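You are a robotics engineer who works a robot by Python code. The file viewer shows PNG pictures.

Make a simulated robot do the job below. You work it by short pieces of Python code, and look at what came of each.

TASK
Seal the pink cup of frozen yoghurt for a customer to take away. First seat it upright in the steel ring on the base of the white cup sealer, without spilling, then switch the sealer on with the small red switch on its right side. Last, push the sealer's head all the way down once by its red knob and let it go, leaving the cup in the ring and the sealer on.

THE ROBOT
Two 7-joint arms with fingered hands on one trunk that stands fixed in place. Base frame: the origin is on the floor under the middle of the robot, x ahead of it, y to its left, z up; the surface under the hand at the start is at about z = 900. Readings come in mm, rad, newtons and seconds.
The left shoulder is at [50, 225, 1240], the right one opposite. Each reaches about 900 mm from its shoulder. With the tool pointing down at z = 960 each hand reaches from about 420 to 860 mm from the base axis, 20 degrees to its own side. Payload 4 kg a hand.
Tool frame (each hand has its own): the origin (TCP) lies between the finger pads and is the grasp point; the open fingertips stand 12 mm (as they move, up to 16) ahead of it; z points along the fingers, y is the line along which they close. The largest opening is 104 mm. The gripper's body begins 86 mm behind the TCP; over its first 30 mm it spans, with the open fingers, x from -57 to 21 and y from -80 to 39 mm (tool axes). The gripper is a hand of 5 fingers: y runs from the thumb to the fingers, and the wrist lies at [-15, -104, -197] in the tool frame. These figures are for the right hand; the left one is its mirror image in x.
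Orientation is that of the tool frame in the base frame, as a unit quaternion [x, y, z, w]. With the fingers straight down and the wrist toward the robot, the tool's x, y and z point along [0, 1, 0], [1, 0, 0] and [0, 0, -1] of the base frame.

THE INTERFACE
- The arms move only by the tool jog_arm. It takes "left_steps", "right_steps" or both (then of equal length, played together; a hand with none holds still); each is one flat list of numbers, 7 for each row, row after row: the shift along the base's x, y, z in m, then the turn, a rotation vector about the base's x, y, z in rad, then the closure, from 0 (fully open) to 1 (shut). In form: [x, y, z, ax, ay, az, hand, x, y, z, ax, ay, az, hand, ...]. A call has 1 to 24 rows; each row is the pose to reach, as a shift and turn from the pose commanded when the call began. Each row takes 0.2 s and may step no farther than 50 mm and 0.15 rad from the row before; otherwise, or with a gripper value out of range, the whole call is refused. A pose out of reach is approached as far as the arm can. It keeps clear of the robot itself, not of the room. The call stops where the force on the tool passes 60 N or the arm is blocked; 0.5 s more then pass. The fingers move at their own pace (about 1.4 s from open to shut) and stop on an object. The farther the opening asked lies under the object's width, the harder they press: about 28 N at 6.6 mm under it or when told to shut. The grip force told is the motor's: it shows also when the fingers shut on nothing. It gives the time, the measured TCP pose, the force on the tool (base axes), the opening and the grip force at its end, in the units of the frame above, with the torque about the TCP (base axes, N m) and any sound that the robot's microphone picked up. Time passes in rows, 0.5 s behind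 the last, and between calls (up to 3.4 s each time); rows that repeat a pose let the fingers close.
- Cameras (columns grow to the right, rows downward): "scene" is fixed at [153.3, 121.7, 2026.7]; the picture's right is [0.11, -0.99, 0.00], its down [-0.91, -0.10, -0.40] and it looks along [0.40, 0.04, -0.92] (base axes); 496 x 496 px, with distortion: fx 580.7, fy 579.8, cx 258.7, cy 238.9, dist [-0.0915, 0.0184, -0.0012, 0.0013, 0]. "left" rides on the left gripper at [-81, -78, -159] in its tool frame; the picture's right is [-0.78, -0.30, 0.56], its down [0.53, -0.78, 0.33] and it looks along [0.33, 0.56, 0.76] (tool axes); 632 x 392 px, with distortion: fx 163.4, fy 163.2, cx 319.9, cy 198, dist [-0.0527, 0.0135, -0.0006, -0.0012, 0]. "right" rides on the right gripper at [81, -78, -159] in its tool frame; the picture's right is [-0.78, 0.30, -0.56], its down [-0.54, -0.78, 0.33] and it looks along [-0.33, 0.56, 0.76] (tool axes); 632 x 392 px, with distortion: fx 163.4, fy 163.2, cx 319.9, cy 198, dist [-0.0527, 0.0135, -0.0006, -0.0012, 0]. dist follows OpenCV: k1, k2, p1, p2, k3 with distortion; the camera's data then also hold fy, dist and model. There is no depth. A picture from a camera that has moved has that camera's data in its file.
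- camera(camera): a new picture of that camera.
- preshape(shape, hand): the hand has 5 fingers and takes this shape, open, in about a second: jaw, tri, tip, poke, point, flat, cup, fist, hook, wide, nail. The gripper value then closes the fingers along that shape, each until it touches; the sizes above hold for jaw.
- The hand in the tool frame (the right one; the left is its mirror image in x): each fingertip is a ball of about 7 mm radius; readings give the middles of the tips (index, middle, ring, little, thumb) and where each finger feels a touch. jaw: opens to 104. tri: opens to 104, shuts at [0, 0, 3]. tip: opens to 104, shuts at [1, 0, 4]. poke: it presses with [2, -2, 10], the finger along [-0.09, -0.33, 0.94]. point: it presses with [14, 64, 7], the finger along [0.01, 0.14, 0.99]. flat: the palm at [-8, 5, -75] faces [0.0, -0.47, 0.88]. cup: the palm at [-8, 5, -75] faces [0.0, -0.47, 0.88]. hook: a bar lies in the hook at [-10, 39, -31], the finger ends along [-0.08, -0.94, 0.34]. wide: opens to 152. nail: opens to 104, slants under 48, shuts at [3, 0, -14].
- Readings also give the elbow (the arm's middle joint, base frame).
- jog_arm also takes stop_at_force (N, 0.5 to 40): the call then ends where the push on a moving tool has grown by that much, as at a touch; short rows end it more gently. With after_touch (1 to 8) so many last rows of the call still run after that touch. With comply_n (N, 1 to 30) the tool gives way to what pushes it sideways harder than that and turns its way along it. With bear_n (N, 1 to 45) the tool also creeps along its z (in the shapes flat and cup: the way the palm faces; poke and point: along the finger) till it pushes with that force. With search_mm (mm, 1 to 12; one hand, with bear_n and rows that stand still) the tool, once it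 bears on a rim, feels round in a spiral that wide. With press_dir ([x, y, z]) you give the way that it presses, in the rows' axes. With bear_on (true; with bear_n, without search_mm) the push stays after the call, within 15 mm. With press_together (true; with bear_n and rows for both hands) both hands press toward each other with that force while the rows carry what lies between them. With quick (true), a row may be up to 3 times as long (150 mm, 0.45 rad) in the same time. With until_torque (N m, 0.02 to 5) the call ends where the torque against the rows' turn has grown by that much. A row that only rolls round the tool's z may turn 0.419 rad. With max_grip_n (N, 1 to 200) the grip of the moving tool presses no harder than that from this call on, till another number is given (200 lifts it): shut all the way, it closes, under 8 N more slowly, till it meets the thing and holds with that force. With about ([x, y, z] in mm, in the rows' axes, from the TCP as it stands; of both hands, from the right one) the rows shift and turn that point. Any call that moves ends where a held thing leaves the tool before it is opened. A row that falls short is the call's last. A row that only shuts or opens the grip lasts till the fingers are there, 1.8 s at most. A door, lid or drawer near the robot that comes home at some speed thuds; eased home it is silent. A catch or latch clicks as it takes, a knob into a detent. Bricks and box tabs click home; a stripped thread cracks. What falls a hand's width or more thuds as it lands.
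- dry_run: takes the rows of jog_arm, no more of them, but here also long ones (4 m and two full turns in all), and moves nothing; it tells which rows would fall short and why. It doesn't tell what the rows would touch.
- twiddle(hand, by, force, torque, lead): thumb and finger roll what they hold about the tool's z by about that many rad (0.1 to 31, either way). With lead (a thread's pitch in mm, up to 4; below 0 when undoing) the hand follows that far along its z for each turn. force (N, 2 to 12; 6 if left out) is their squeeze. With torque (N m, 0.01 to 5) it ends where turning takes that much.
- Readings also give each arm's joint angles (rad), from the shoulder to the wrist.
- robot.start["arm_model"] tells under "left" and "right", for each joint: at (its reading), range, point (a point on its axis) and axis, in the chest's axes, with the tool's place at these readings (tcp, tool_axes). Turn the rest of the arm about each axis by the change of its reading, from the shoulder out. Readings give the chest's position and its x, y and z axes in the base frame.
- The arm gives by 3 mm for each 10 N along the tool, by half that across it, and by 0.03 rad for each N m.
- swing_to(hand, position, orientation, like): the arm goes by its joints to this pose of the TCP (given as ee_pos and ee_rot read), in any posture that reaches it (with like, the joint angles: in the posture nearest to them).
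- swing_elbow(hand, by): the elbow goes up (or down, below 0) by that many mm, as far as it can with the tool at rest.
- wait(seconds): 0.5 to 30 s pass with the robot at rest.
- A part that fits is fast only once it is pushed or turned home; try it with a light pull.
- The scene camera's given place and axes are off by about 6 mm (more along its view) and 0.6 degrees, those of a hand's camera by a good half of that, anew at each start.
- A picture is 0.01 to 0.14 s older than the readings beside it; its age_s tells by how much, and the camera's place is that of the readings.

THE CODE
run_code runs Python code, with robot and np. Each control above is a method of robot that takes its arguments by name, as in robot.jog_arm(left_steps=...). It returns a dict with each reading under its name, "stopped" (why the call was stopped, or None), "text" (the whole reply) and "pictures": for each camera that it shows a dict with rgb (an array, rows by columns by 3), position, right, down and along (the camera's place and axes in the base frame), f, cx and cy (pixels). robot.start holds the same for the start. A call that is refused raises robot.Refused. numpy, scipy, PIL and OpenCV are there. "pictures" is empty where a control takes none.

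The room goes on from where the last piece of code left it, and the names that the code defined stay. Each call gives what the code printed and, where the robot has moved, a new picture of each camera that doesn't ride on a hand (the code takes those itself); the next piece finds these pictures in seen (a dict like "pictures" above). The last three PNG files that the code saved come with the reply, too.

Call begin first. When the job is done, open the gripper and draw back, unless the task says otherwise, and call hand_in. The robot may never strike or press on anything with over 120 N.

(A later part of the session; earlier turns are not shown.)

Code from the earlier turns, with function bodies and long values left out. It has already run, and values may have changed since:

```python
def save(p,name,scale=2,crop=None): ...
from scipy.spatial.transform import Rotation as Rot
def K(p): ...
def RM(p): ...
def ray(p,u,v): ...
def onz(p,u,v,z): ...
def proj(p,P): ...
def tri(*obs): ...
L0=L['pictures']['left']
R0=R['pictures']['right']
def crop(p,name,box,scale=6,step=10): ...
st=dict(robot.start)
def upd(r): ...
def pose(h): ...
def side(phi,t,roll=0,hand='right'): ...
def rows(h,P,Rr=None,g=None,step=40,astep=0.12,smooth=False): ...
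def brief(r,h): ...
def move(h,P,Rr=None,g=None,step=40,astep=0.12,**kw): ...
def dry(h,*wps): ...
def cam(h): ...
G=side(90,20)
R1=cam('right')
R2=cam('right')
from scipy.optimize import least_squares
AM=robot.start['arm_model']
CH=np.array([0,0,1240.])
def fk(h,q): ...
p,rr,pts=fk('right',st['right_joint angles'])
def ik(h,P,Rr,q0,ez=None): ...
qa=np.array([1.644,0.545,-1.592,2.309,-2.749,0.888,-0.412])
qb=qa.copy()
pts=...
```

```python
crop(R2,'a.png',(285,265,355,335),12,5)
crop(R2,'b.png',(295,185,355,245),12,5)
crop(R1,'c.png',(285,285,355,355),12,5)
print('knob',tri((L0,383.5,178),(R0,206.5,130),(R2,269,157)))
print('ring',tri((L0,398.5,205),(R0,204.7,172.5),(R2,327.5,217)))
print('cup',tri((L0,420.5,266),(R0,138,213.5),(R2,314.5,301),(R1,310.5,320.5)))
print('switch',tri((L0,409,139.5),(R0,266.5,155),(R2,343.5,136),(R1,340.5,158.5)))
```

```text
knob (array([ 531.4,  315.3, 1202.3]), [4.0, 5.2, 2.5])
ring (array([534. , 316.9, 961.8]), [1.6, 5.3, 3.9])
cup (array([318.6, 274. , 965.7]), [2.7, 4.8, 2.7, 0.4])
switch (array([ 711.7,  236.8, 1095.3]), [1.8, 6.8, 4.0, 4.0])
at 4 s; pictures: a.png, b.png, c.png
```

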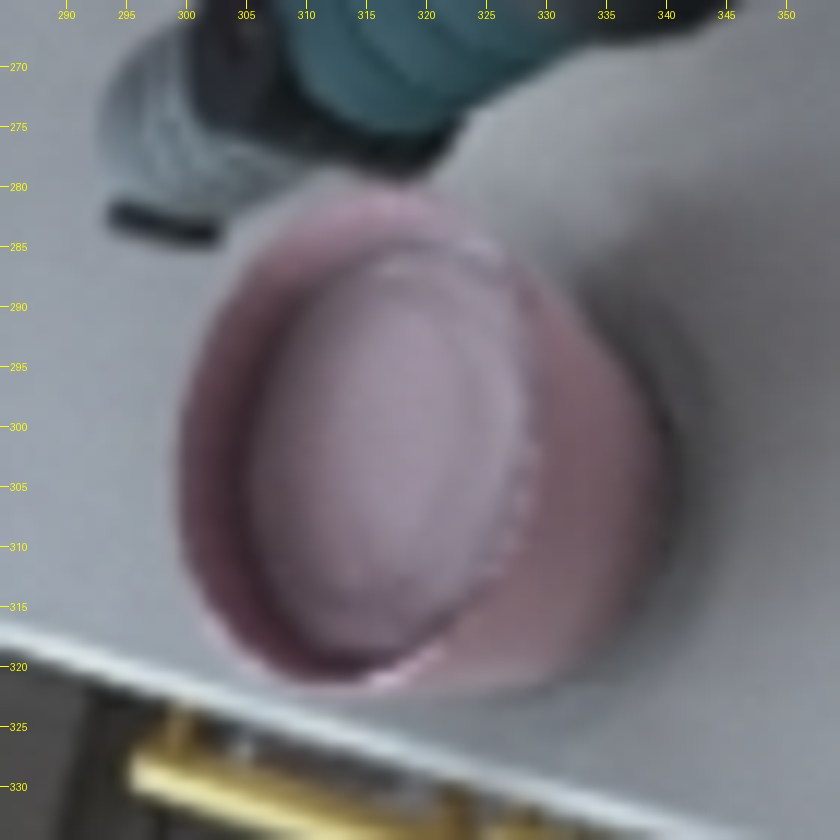

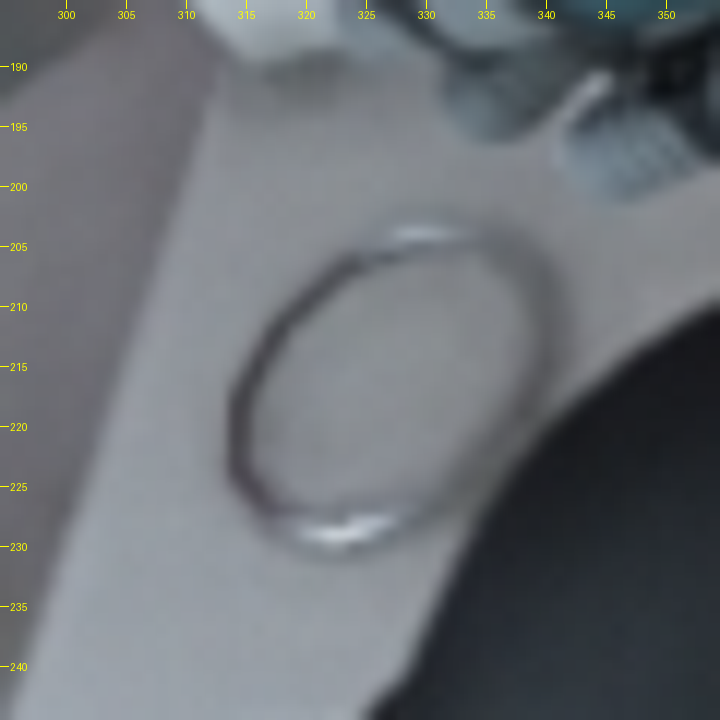

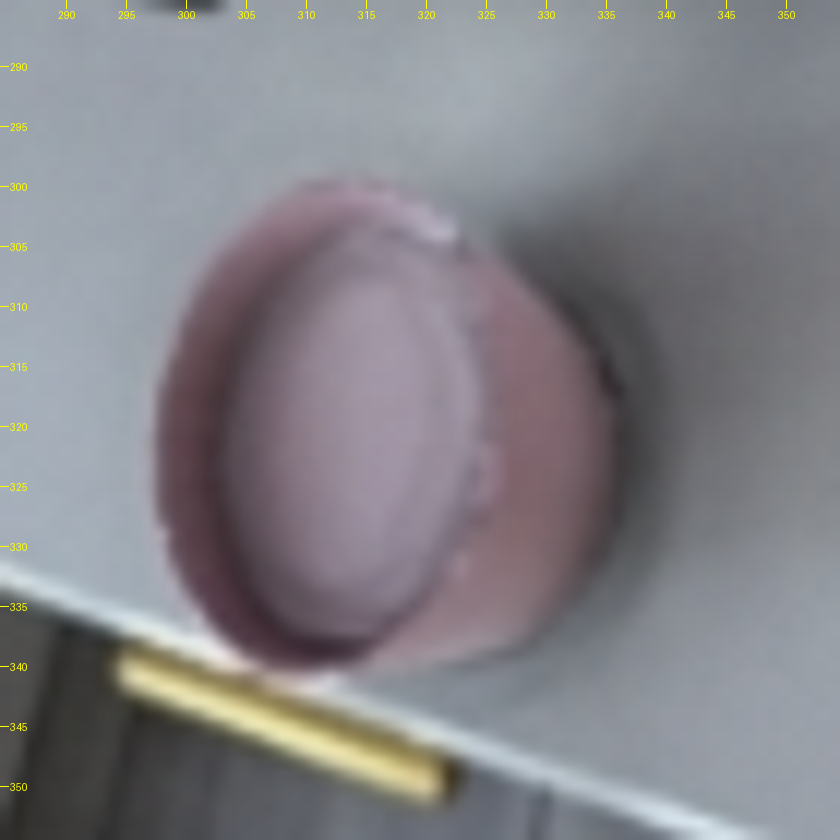

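```python
rng=np.random.default_rng(0)
def sols(h,P,Rr,ez,n=8):
    lo,hi=np.array(AM[h]['range']).T;out=[]
    for k in range(n):
        q,e,a,pts=ik(h,np.array(P,float),Rr,rng.uniform(lo,hi)*0.8,ez)
        if e<1 and a<0.01 and not any(np.abs(q-o[0]).max()<0.3 for o in out): out.append((q,pts))
    return out
import time;t0=time.time()
for phi,t in[(-30,35),(-50,35),(-75,35)]:
  for P in([318,274,950],[534,317,1010]):
    for q,pts in sols('left',P,side(phi,t,hand='left'),1150,6):
        lo,hi=np.array(AM['left']['range']).T
        print('L',phi,t,P,q.round(2),'marg',np.minimum(q-lo,hi-q).min().round(2),pts[3].round(),pts[5].round())
print(time.time()-t0)
for phi,t in[(90,35),(100,35),(90,45)]:
  for P in([318,274,950],[534,317,1010]):
      for ez in (1120,1200):
        q,e,a,pts=ik('right',np.array(P,float),side(phi,t),qb,ez)
        print('R',phi,t,P,q.round(2),round(e,1),round(a,3),pts[3].round(),pts[5].round())
```

```text
L -30 35 [534, 317, 1010] [ 0.52  1.29 -0.88  2.27  0.08 -1.13  2.62] marg 0.24 [ 117.  557. 1150.] [ 334.  312. 1111.]
L -50 35 [534, 317, 1010] [ 0.03  1.33 -0.32  2.16  0.35 -0.62  2.18] marg 0.36 [  72.  563. 1150.] [ 345.  380. 1111.]
L -50 35 [534, 317, 1010] [ 0.03  1.33 -0.32  2.16 -2.79  0.62 -0.96] marg 0.07 [  72.  563. 1150.] [ 345.  380. 1111.]
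L -75 35 [318, 274, 950] [ 1.67  2.   -2.44  2.37 -0.9   0.01  3.  ] marg 0.0 [ -81.  549. 1211.] [ 173.  411. 1051.]
L -75 35 [318, 274, 950] [2.97 1.26 2.2  2.37 1.67 0.61 0.64] marg 0.0 [  77.  563. 1328.] [ 173.  411. 1050.]
L -75 35 [318, 274, 950] [-1.15  0.92  0.57  2.37  1.54 -0.3   0.46] marg 0.0 [-129.  510. 1142.] [ 173.  411. 1051.]
L -75 35 [318, 274, 950] [ 1.95  2.19 -2.57  2.37 -1.58  0.26 -2.68] marg 0.0 [-123.  517. 1153.] [ 173.  411. 1051.]
L -75 35 [534, 317, 1010] [ 2.04  1.42 -2.49  1.9  -0.39  0.09  3.  ] marg 0.0 [ 115.  569. 1255.] [ 389.  454. 1111.]
L -75 35 [534, 317, 1010] [ 1.36 -0.34  1.73  1.9  -0.35 -2.01 -0.84] marg 0.0 [ 379.  128. 1165.] [ 389.  454. 1111.]
L -75 35 [534, 317, 1010] [ 0.11  1.32 -0.31  1.9   1.66 -0.41  0.73] marg 0.62 [  79.  563. 1150.] [ 389.  454. 1111.]
6.987826108932495
R 90 35 [318, 274, 950] [ 1.24 -0.09 -1.96  1.96 -0.   -1.27  2.8 ] 0.0 0.0 [ 376. -176. 1120.] [ 213.  104. 1051.]
R 90 35 [318, 274, 950] [ 1.41 -0.17 -2.07  1.96  0.06 -1.26  3.  ] 0.1 0.0 [ 386. -149. 1175.] [ 214.  104. 1051.]
R 90 35 [534, 317, 1010] [ 1.22 -0.07 -1.54  1.4   0.35 -0.77  2.2 ] 0.0 0.0 [ 376. -179. 1120.] [ 429.  147. 1111.]
R 90 35 [534, 317, 1010] [ 1.47 -0.1  -1.84  1.4   0.37 -0.68  2.58] 0.0 0.0 [ 394. -169. 1200.] [ 429.  147. 1111.]
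R 100 35 [318, 274, 950] [ 1.24 -0.   -1.93  1.95  0.   -1.03  2.67] 0.0 0.0 [ 379. -206. 1120.] [ 245.   88. 1051.]
R 100 35 [318, 274, 950] [ 1.48 -0.12 -2.11  1.95  0.01 -1.03  3.  ] 0.0 0.0 [ 393. -167. 1199.] [ 245.   88. 1051.]
R 100 35 [534, 317, 1010] [ 1.22 -0.05 -1.51  1.34  0.59 -0.59  1.88] 0.0 0.0 [ 377. -188. 1120.] [ 461.  131. 1111.]
R 100 35 [534, 317, 1010] [ 1.47 -0.07 -1.83  1.34  0.51 -0.45  2.35] 0.0 0.0 [ 395. -180. 1200.] [ 461.  131. 1111.]
R 90 45 [318, 274, 950] [ 1.23 -0.12 -1.87  1.94  0.19 -1.36  2.58] 0.0 0.0 [ 373. -162. 1120.] [ 213.  124. 1079.]
R 90 45 [318, 274, 950] [ 1.48 -0.22 -2.02  1.94  0.29 -1.29  2.85] 0.0 0.0 [ 385. -131. 1200.] [ 213.  124. 1079.]
R 90 45 [534, 317, 1010] [ 1.21 -0.14 -1.45  1.36  0.47 -0.95  1.94] 0.0 0.0 [ 373. -158. 1120.] [ 430.  167. 1139.]
R 90 45 [534, 317, 1010] [ 1.46 -0.14 -1.75  1.36  0.6  -0.81  2.24] 0.0 0.0 [ 391. -156. 1200.] [ 429.  167. 1139.]
at 4 s; pictures: none, as the robot has not moved
```

```python
r=move('right',[450,30,1300],side(95,35))
q0=np.array(st['right_joint angles']);print(q0)
G=side(98,35)
q1,e,a,pts=ik('right',np.array([430,60,1300.]),G,qb,1200);print(q1.round(2),e,a,pts[3])
for s_ in np.linspace(0,1,9):
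    p,rr,pts=fk('right',q0+(q1-q0)*s_);print(p.round(),(p+rr.apply([-81*-1,-78,-159])).round(),pts[3].round(),pts[5].round())
RL0=pose('left')[1]
dry('left',([370,430,1250],RL0),([340,440,1100],RL0))
```

```text
right t 5.8 pos [449.7, 28.9, 1299.7] rot [0.6, 0.653, 0.313, -0.341] F [0.0, 0.7, 0.7] T [0.03, 0.04, 0.02] w 103.7 gf 0.0 elbow [341.9, -413.4, 1199.9] stopped None
   | right joints allow a turn about the tool's z of: [6.283, -1.047]
[ 1.395  0.611 -0.803  2.155 -1.908  1.269 -1.419]
[ 1.4   0.52 -0.81  2.16  1.2  -1.3   1.75] 7.555855297620364e-05 1.0819260984520441e-07 [ 359.18251907 -385.37942951 1200.02284276]
[ 450.   28. 1300.] [ 380.  -62. 1458.] [ 343. -414. 1202.] [ 361. -151. 1401.]
[ 369.   73. 1361.] [ 403.  -82. 1474.] [ 345. -411. 1202.] [ 359. -147. 1401.]
[ 327.   74. 1442.] [ 435.  -87. 1449.] [ 347. -407. 1202.] [ 358. -144. 1401.]
[ 338.   55. 1509.] [ 438.  -70. 1398.] [ 349. -403. 1201.] [ 357. -140. 1401.]
[ 387.   40. 1535.] [ 396.  -47. 1361.] [ 351. -400. 1201.] [ 356. -137. 1401.]
[ 441.   40. 1513.] [ 337.  -34. 1366.] [ 353. -396. 1201.] [ 354. -133. 1401.]
[ 473.   51. 1455.] [ 304.  -35. 1409.] [ 355. -393. 1200.] [ 353. -130. 1401.]
[ 469.   63. 1378.] [ 320.  -38. 1452.] [ 357. -389. 1200.] [ 352. -126. 1401.]
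[ 430.   60. 1300.] [ 364.  -34. 1458.] [ 359. -385. 1200.] [ 350. -123. 1401.]
every row is in reach
left fingertips at the last pose, as now bent (base frame): [[395.0, 458.0, 1098.0], [389.0, 474.0, 1097.0], [383.0, 490.0, 1101.0], [374.0, 502.0, 1120.0], [286.0, 415.0, 1099.0]]
at 6 s; pictures: scene
```

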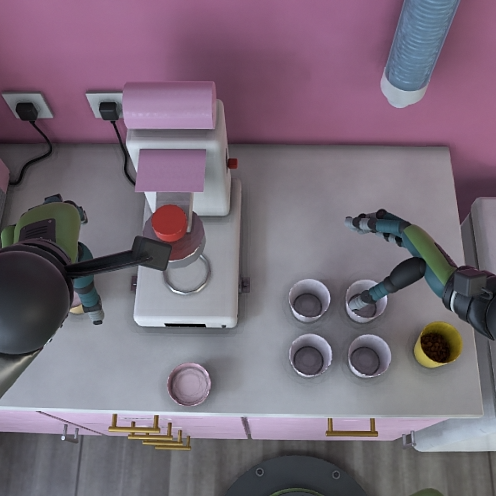

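```python
try:
    r=robot.swing_to(hand='right',position=[430,60,1300],orientation=[float(x) for x in G.as_quat()],like=[float(x) for x in q1]);upd(r);brief(r,'right');print(st['right_joint angles'])
except robot.Refused as e: print('refused',e)
R3=cam('right')
r=move('left',[370,430,1250],RL0)
L1=cam('left');save(L1,'l.png',2);save(R3,'r.png',2)
```

```text
right t 10.6 pos [430.0, 59.2, 1300.5] rot [0.583, 0.667, 0.303, -0.351] F [0.6, -0.3, -0.5] T [0.0, 0.01, 0.01] w 103.7 gf 0.0 elbow [314.3, -441.1, 1319.1] stopped None
[1.848, 0.723, -1.332, 2.162, 1.346, -0.874, 1.897]
left t 12.2 pos [368.0, 428.9, 1251.5] rot [0.542, 0.84, 0.0, 0.002] F [-1.0, -0.1, 0.0] T [-0.02, 0.0, 0.02] w 104.0 gf 0.0 elbow [65.5, 576.1, 1250.3] stopped None
   | left joints allow a turn about the tool's z of: [0.698, -5.76]
at 12 s; pictures: scene, l.png, r.png
```

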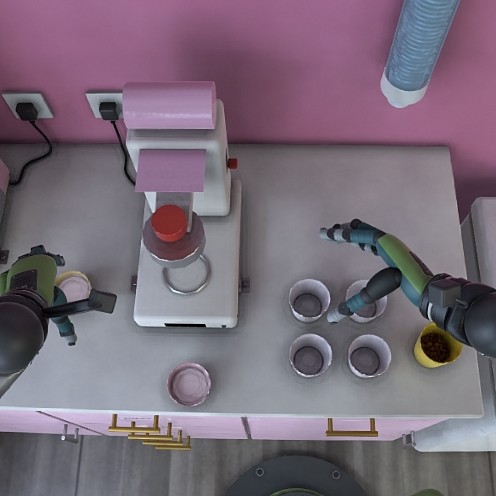

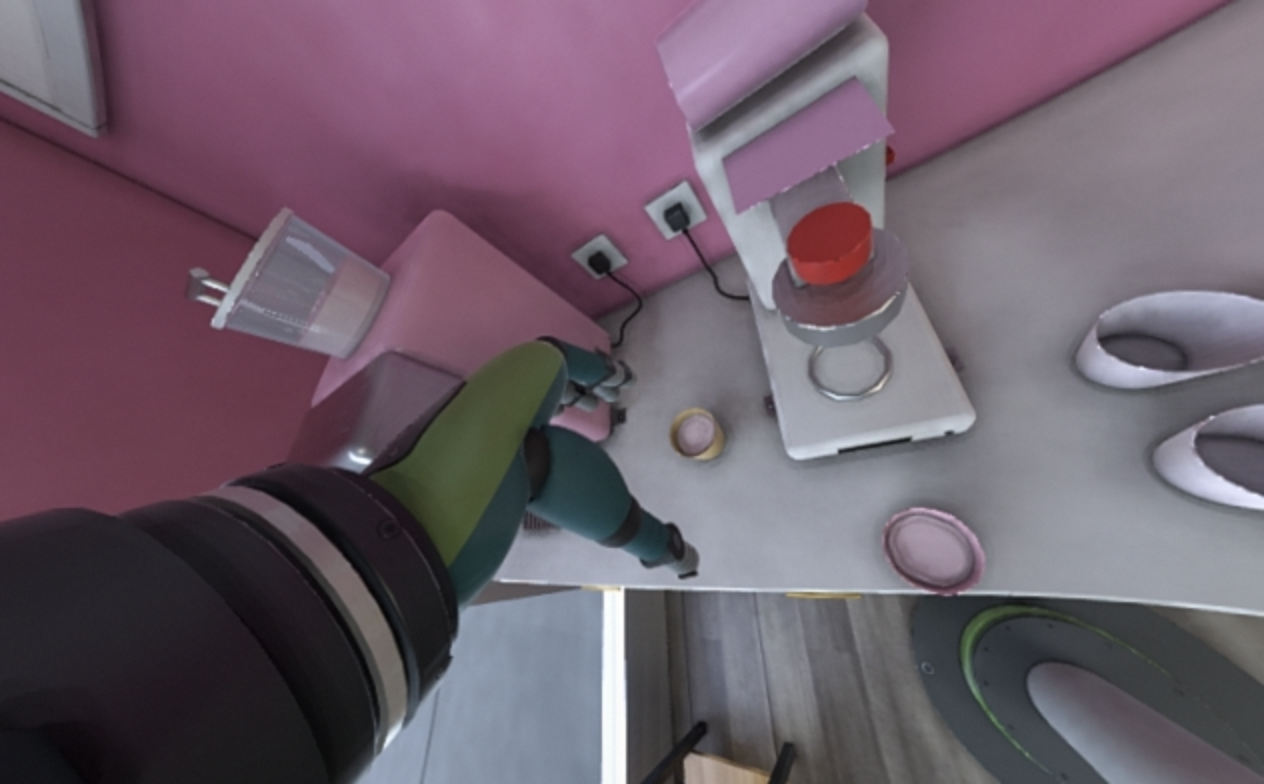

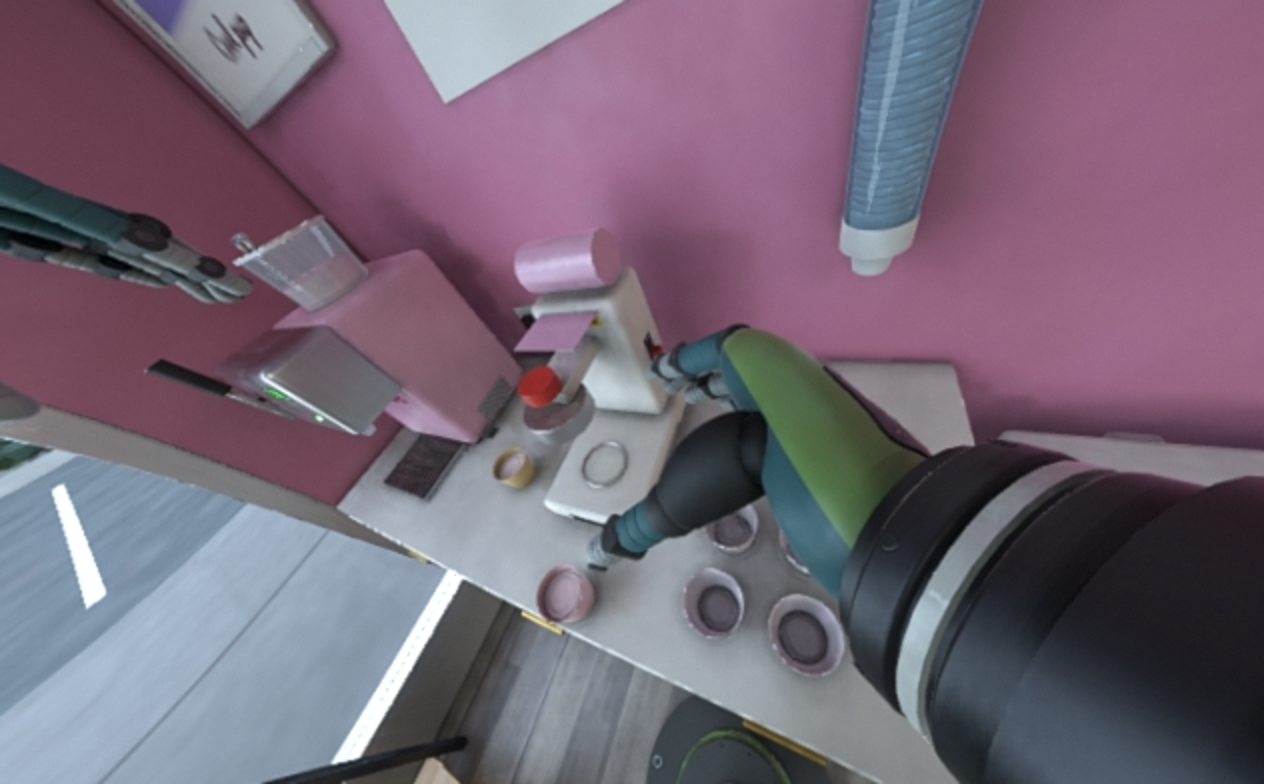

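```python
print('handle',tri((R3,75,185),(R2,77,208.5),(R1,86,228.5)))
print('head corner',tri((R3,161,163),(R2,164,173),(R1,166,192),(L1,196,176)))
print('mach top back',tri((R3,208,126),(R2,208,134),(R1,210,150),(L1,220,105)))
print('tan',tri((R3,256,233),(R2,272,234),(L1,347.5,215.5),(L0,347,226)))
r=move('left',[340,440,1110],RL0)
L2=cam('left');save(L2,'l.png',2)
```

```text
handle (array([ 317.9,  854.6, 1381.9]), [3.4, 2.5, 2.8])
head corner (array([ 496. ,  734.7, 1314.8]), [8.0, 4.6, 0.6, 6.8])
mach top back (array([ 732.4,  757.1, 1317.4]), [5.6, 2.5, 2.2, 6.2])
tan (array([470.6, 526.3, 966.5]), [2.7, 3.0, 1.9, 1.0])
left t 13.4 pos [340.4, 439.5, 1113.2] rot [0.542, 0.84, 0.0, -0.004] F [0.3, 0.0, 0.2] T [0.01, 0.04, 0.02] w 104.0 gf 0.1 elbow [33.3, 538.3, 1086.8] stopped None
   | left joints allow a turn about the tool's z of: [0.524, -0.698]
at 13 s; pictures: scene, l.png
```

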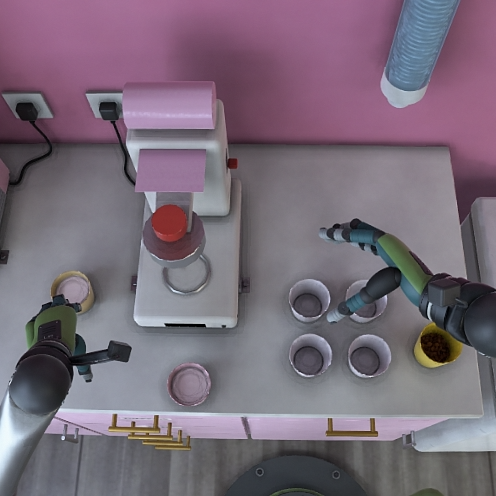

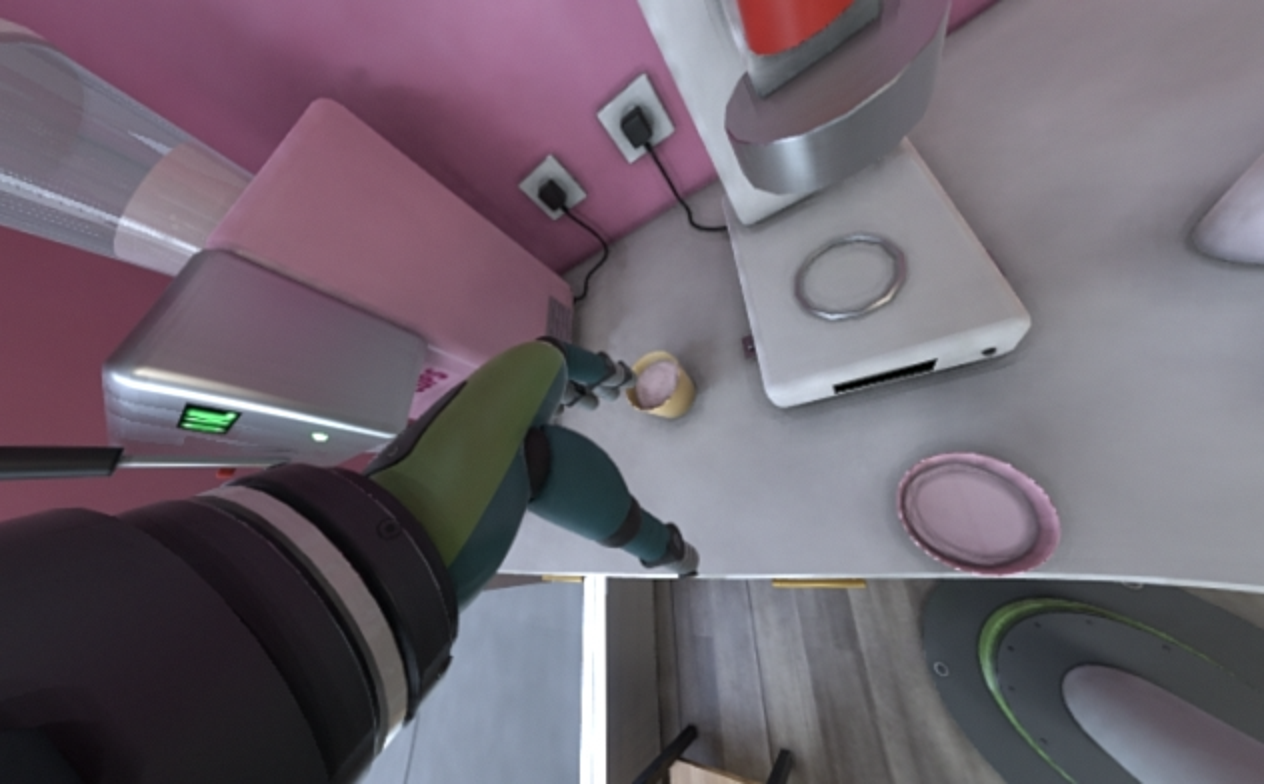

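```python
GL=side(-60,45,hand='left')
dry('left',([420,480,1090],GL))
dry('right',([340,170,1100],G),([330,190,1030],G),([318,274,950],G),([318,274,1040],G),([534,317,1040],G))
```

```text
every row is in reach
left fingertips at the last pose, as now bent (base frame): [[475.0, 504.0, 1088.0], [470.0, 515.0, 1075.0], [463.0, 528.0, 1066.0], [449.0, 547.0, 1069.0], [371.0, 450.0, 1084.0]]
every row is in reach
right fingertips at the last pose, as now bent (base frame): [[590.0, 332.0, 1043.0], [593.0, 323.0, 1029.0], [595.0, 310.0, 1017.0], [596.0, 286.0, 1016.0], [475.0, 311.0, 1038.0]]
at 13 s; pictures: scene
```

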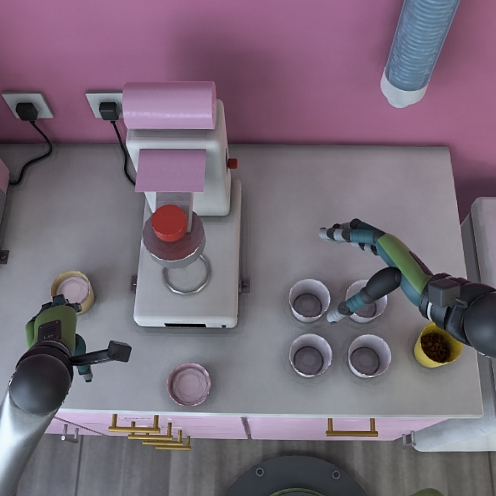

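```python
r=move('left',[420,480,1090],GL)
L3=cam('left');save(L3,'l.png',2)
r=move('right',[350,170,1100],G);print(st['right_joint angles'])
R4=cam('right');save(R4,'r.png',2)
```

```text
left t 15.3 pos [422.0, 481.2, 1087.1] rot [0.463, 0.799, -0.193, 0.331] F [0.5, 0.3, -0.3] T [-0.02, 0.0, -0.02] w 104.0 gf 0.0 elbow [16.6, 477.3, 1000.8] stopped None
   | left joints allow a turn about the tool's z of: [0.349, -6.283]
right t 17.2 pos [348.0, 170.1, 1100.3] rot [0.583, 0.67, 0.301, -0.347] F [-0.1, -0.6, 0.0] T [-0.01, 0.01, -0.01] w 103.7 gf 0.1 elbow [382.2, -323.2, 1191.4] stopped None
   | right joints allow a turn about the tool's z of: [1.396, -6.283]
[1.429, 0.339, -1.595, 2.325, 0.421, -1.108, 2.426]
at 17 s; pictures: scene, l.png, r.png
```

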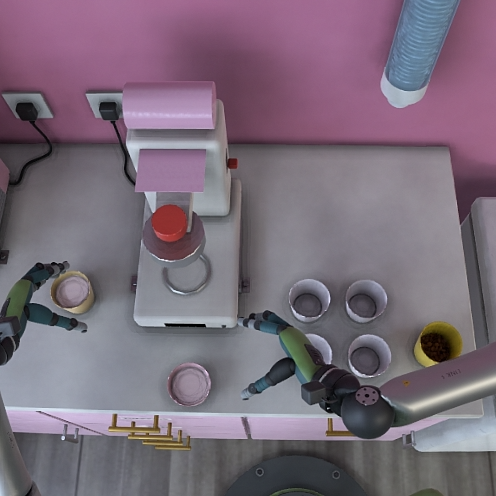

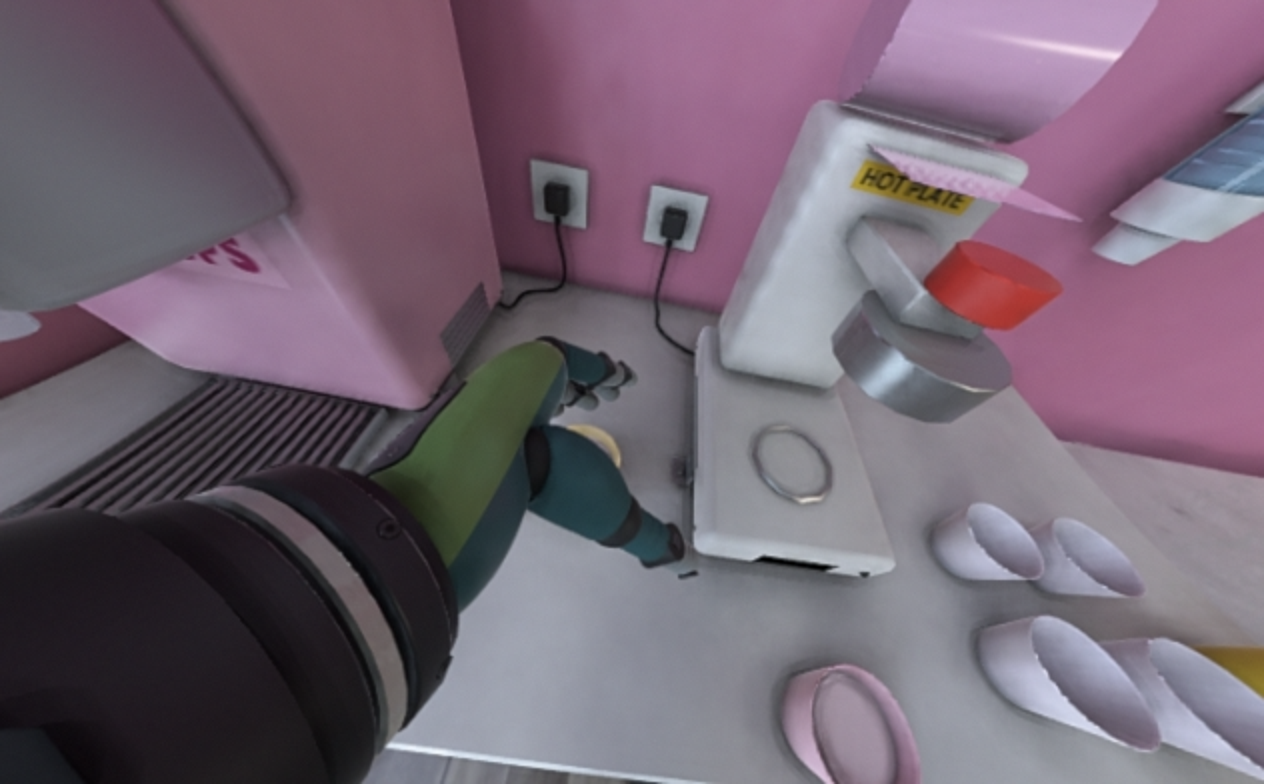

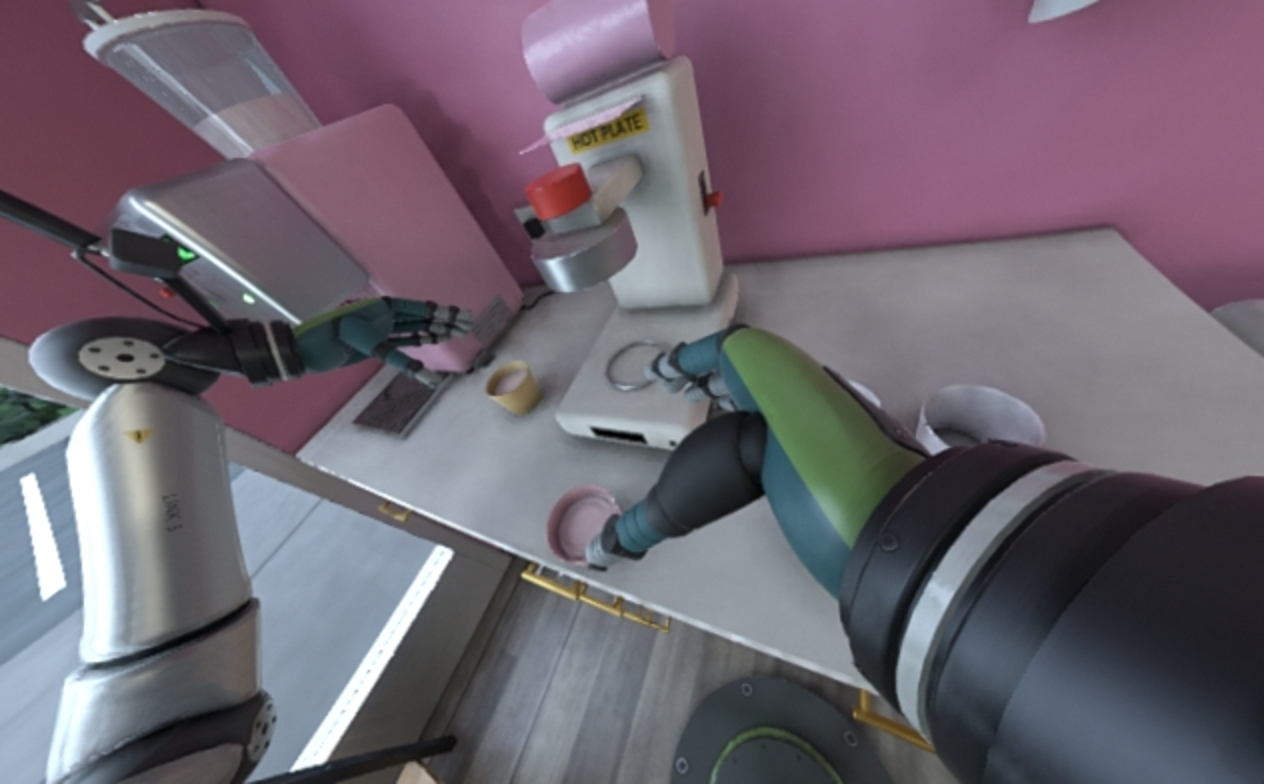

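```python
S1=seen['scene']
crop(L2,'a.png',(360,60,540,295),5,10)
crop(L3,'b.png',(335,60,550,300),5,10)
crop(R4,'c.png',(245,30,385,295),5,10)
```

```text
at 17 s; pictures: a.png, b.png, c.png
```

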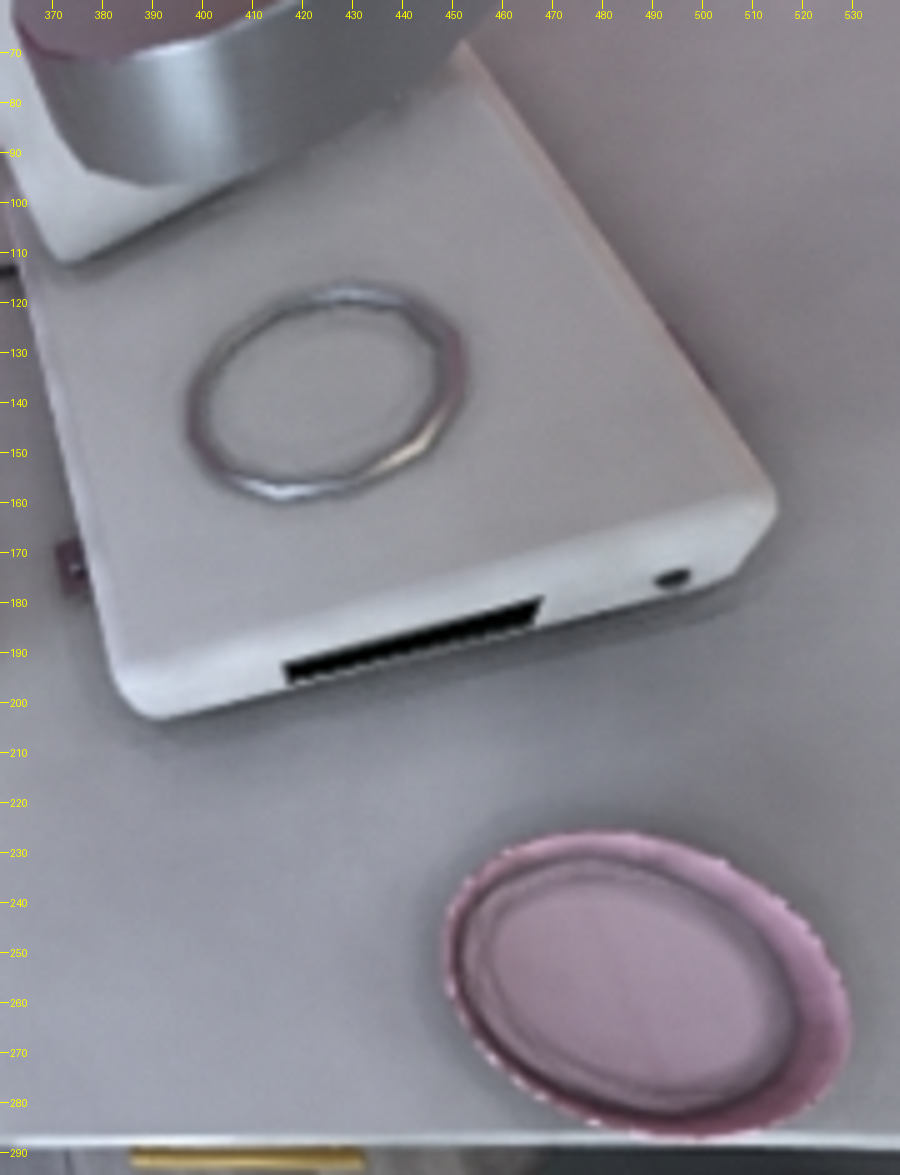

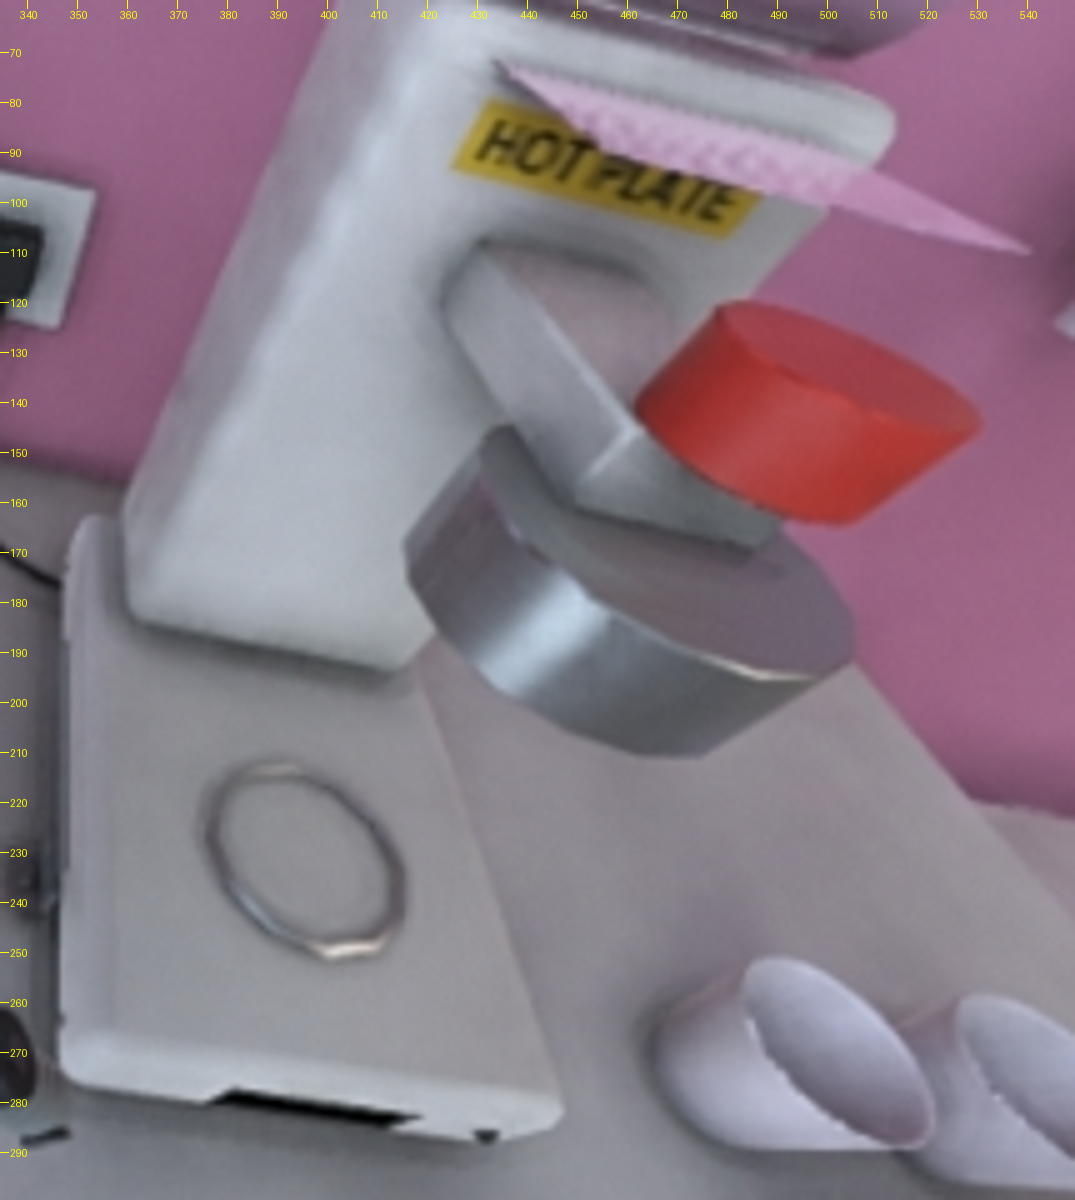

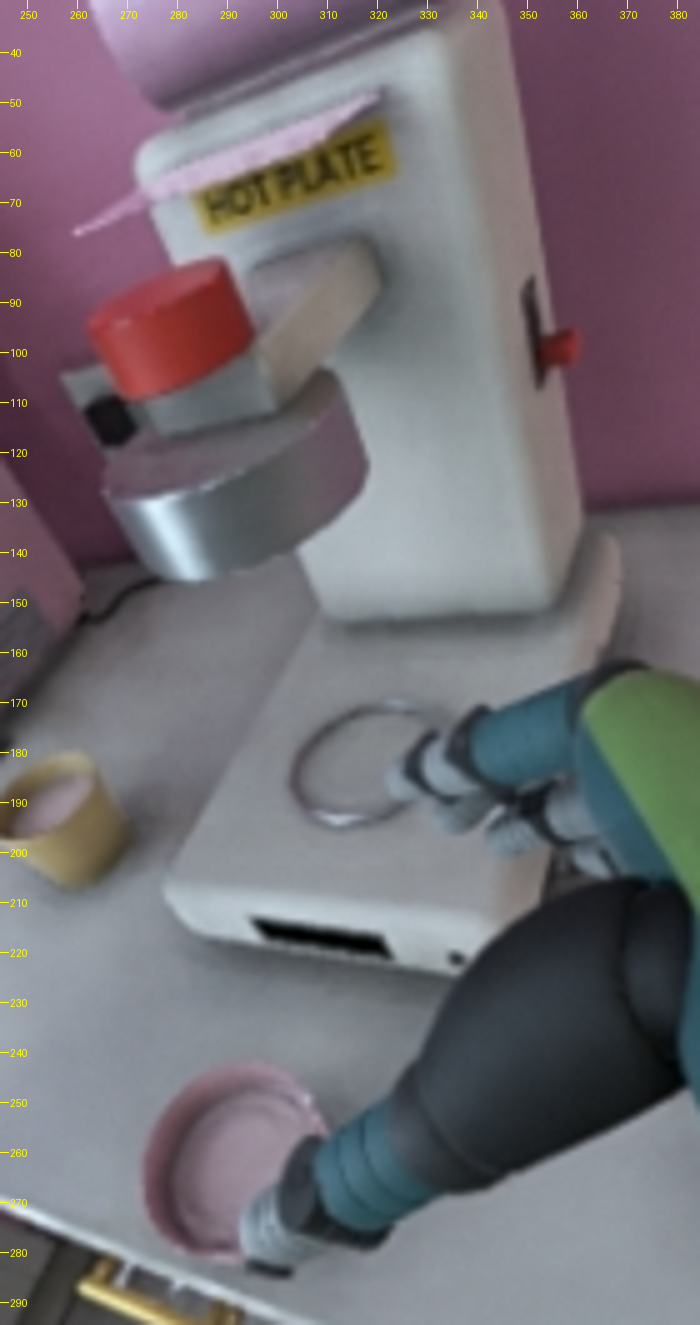

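```python
crop(L1,'a2.png',(345,30,505,305),5,10)
crop(S1,'b2.png',(125,140,255,335),6,10)
crop(R3,'c2.png',(245,140,345,320),6,10)
```

```text
at 17 s; pictures: a2.png, b2.png, c2.png
```

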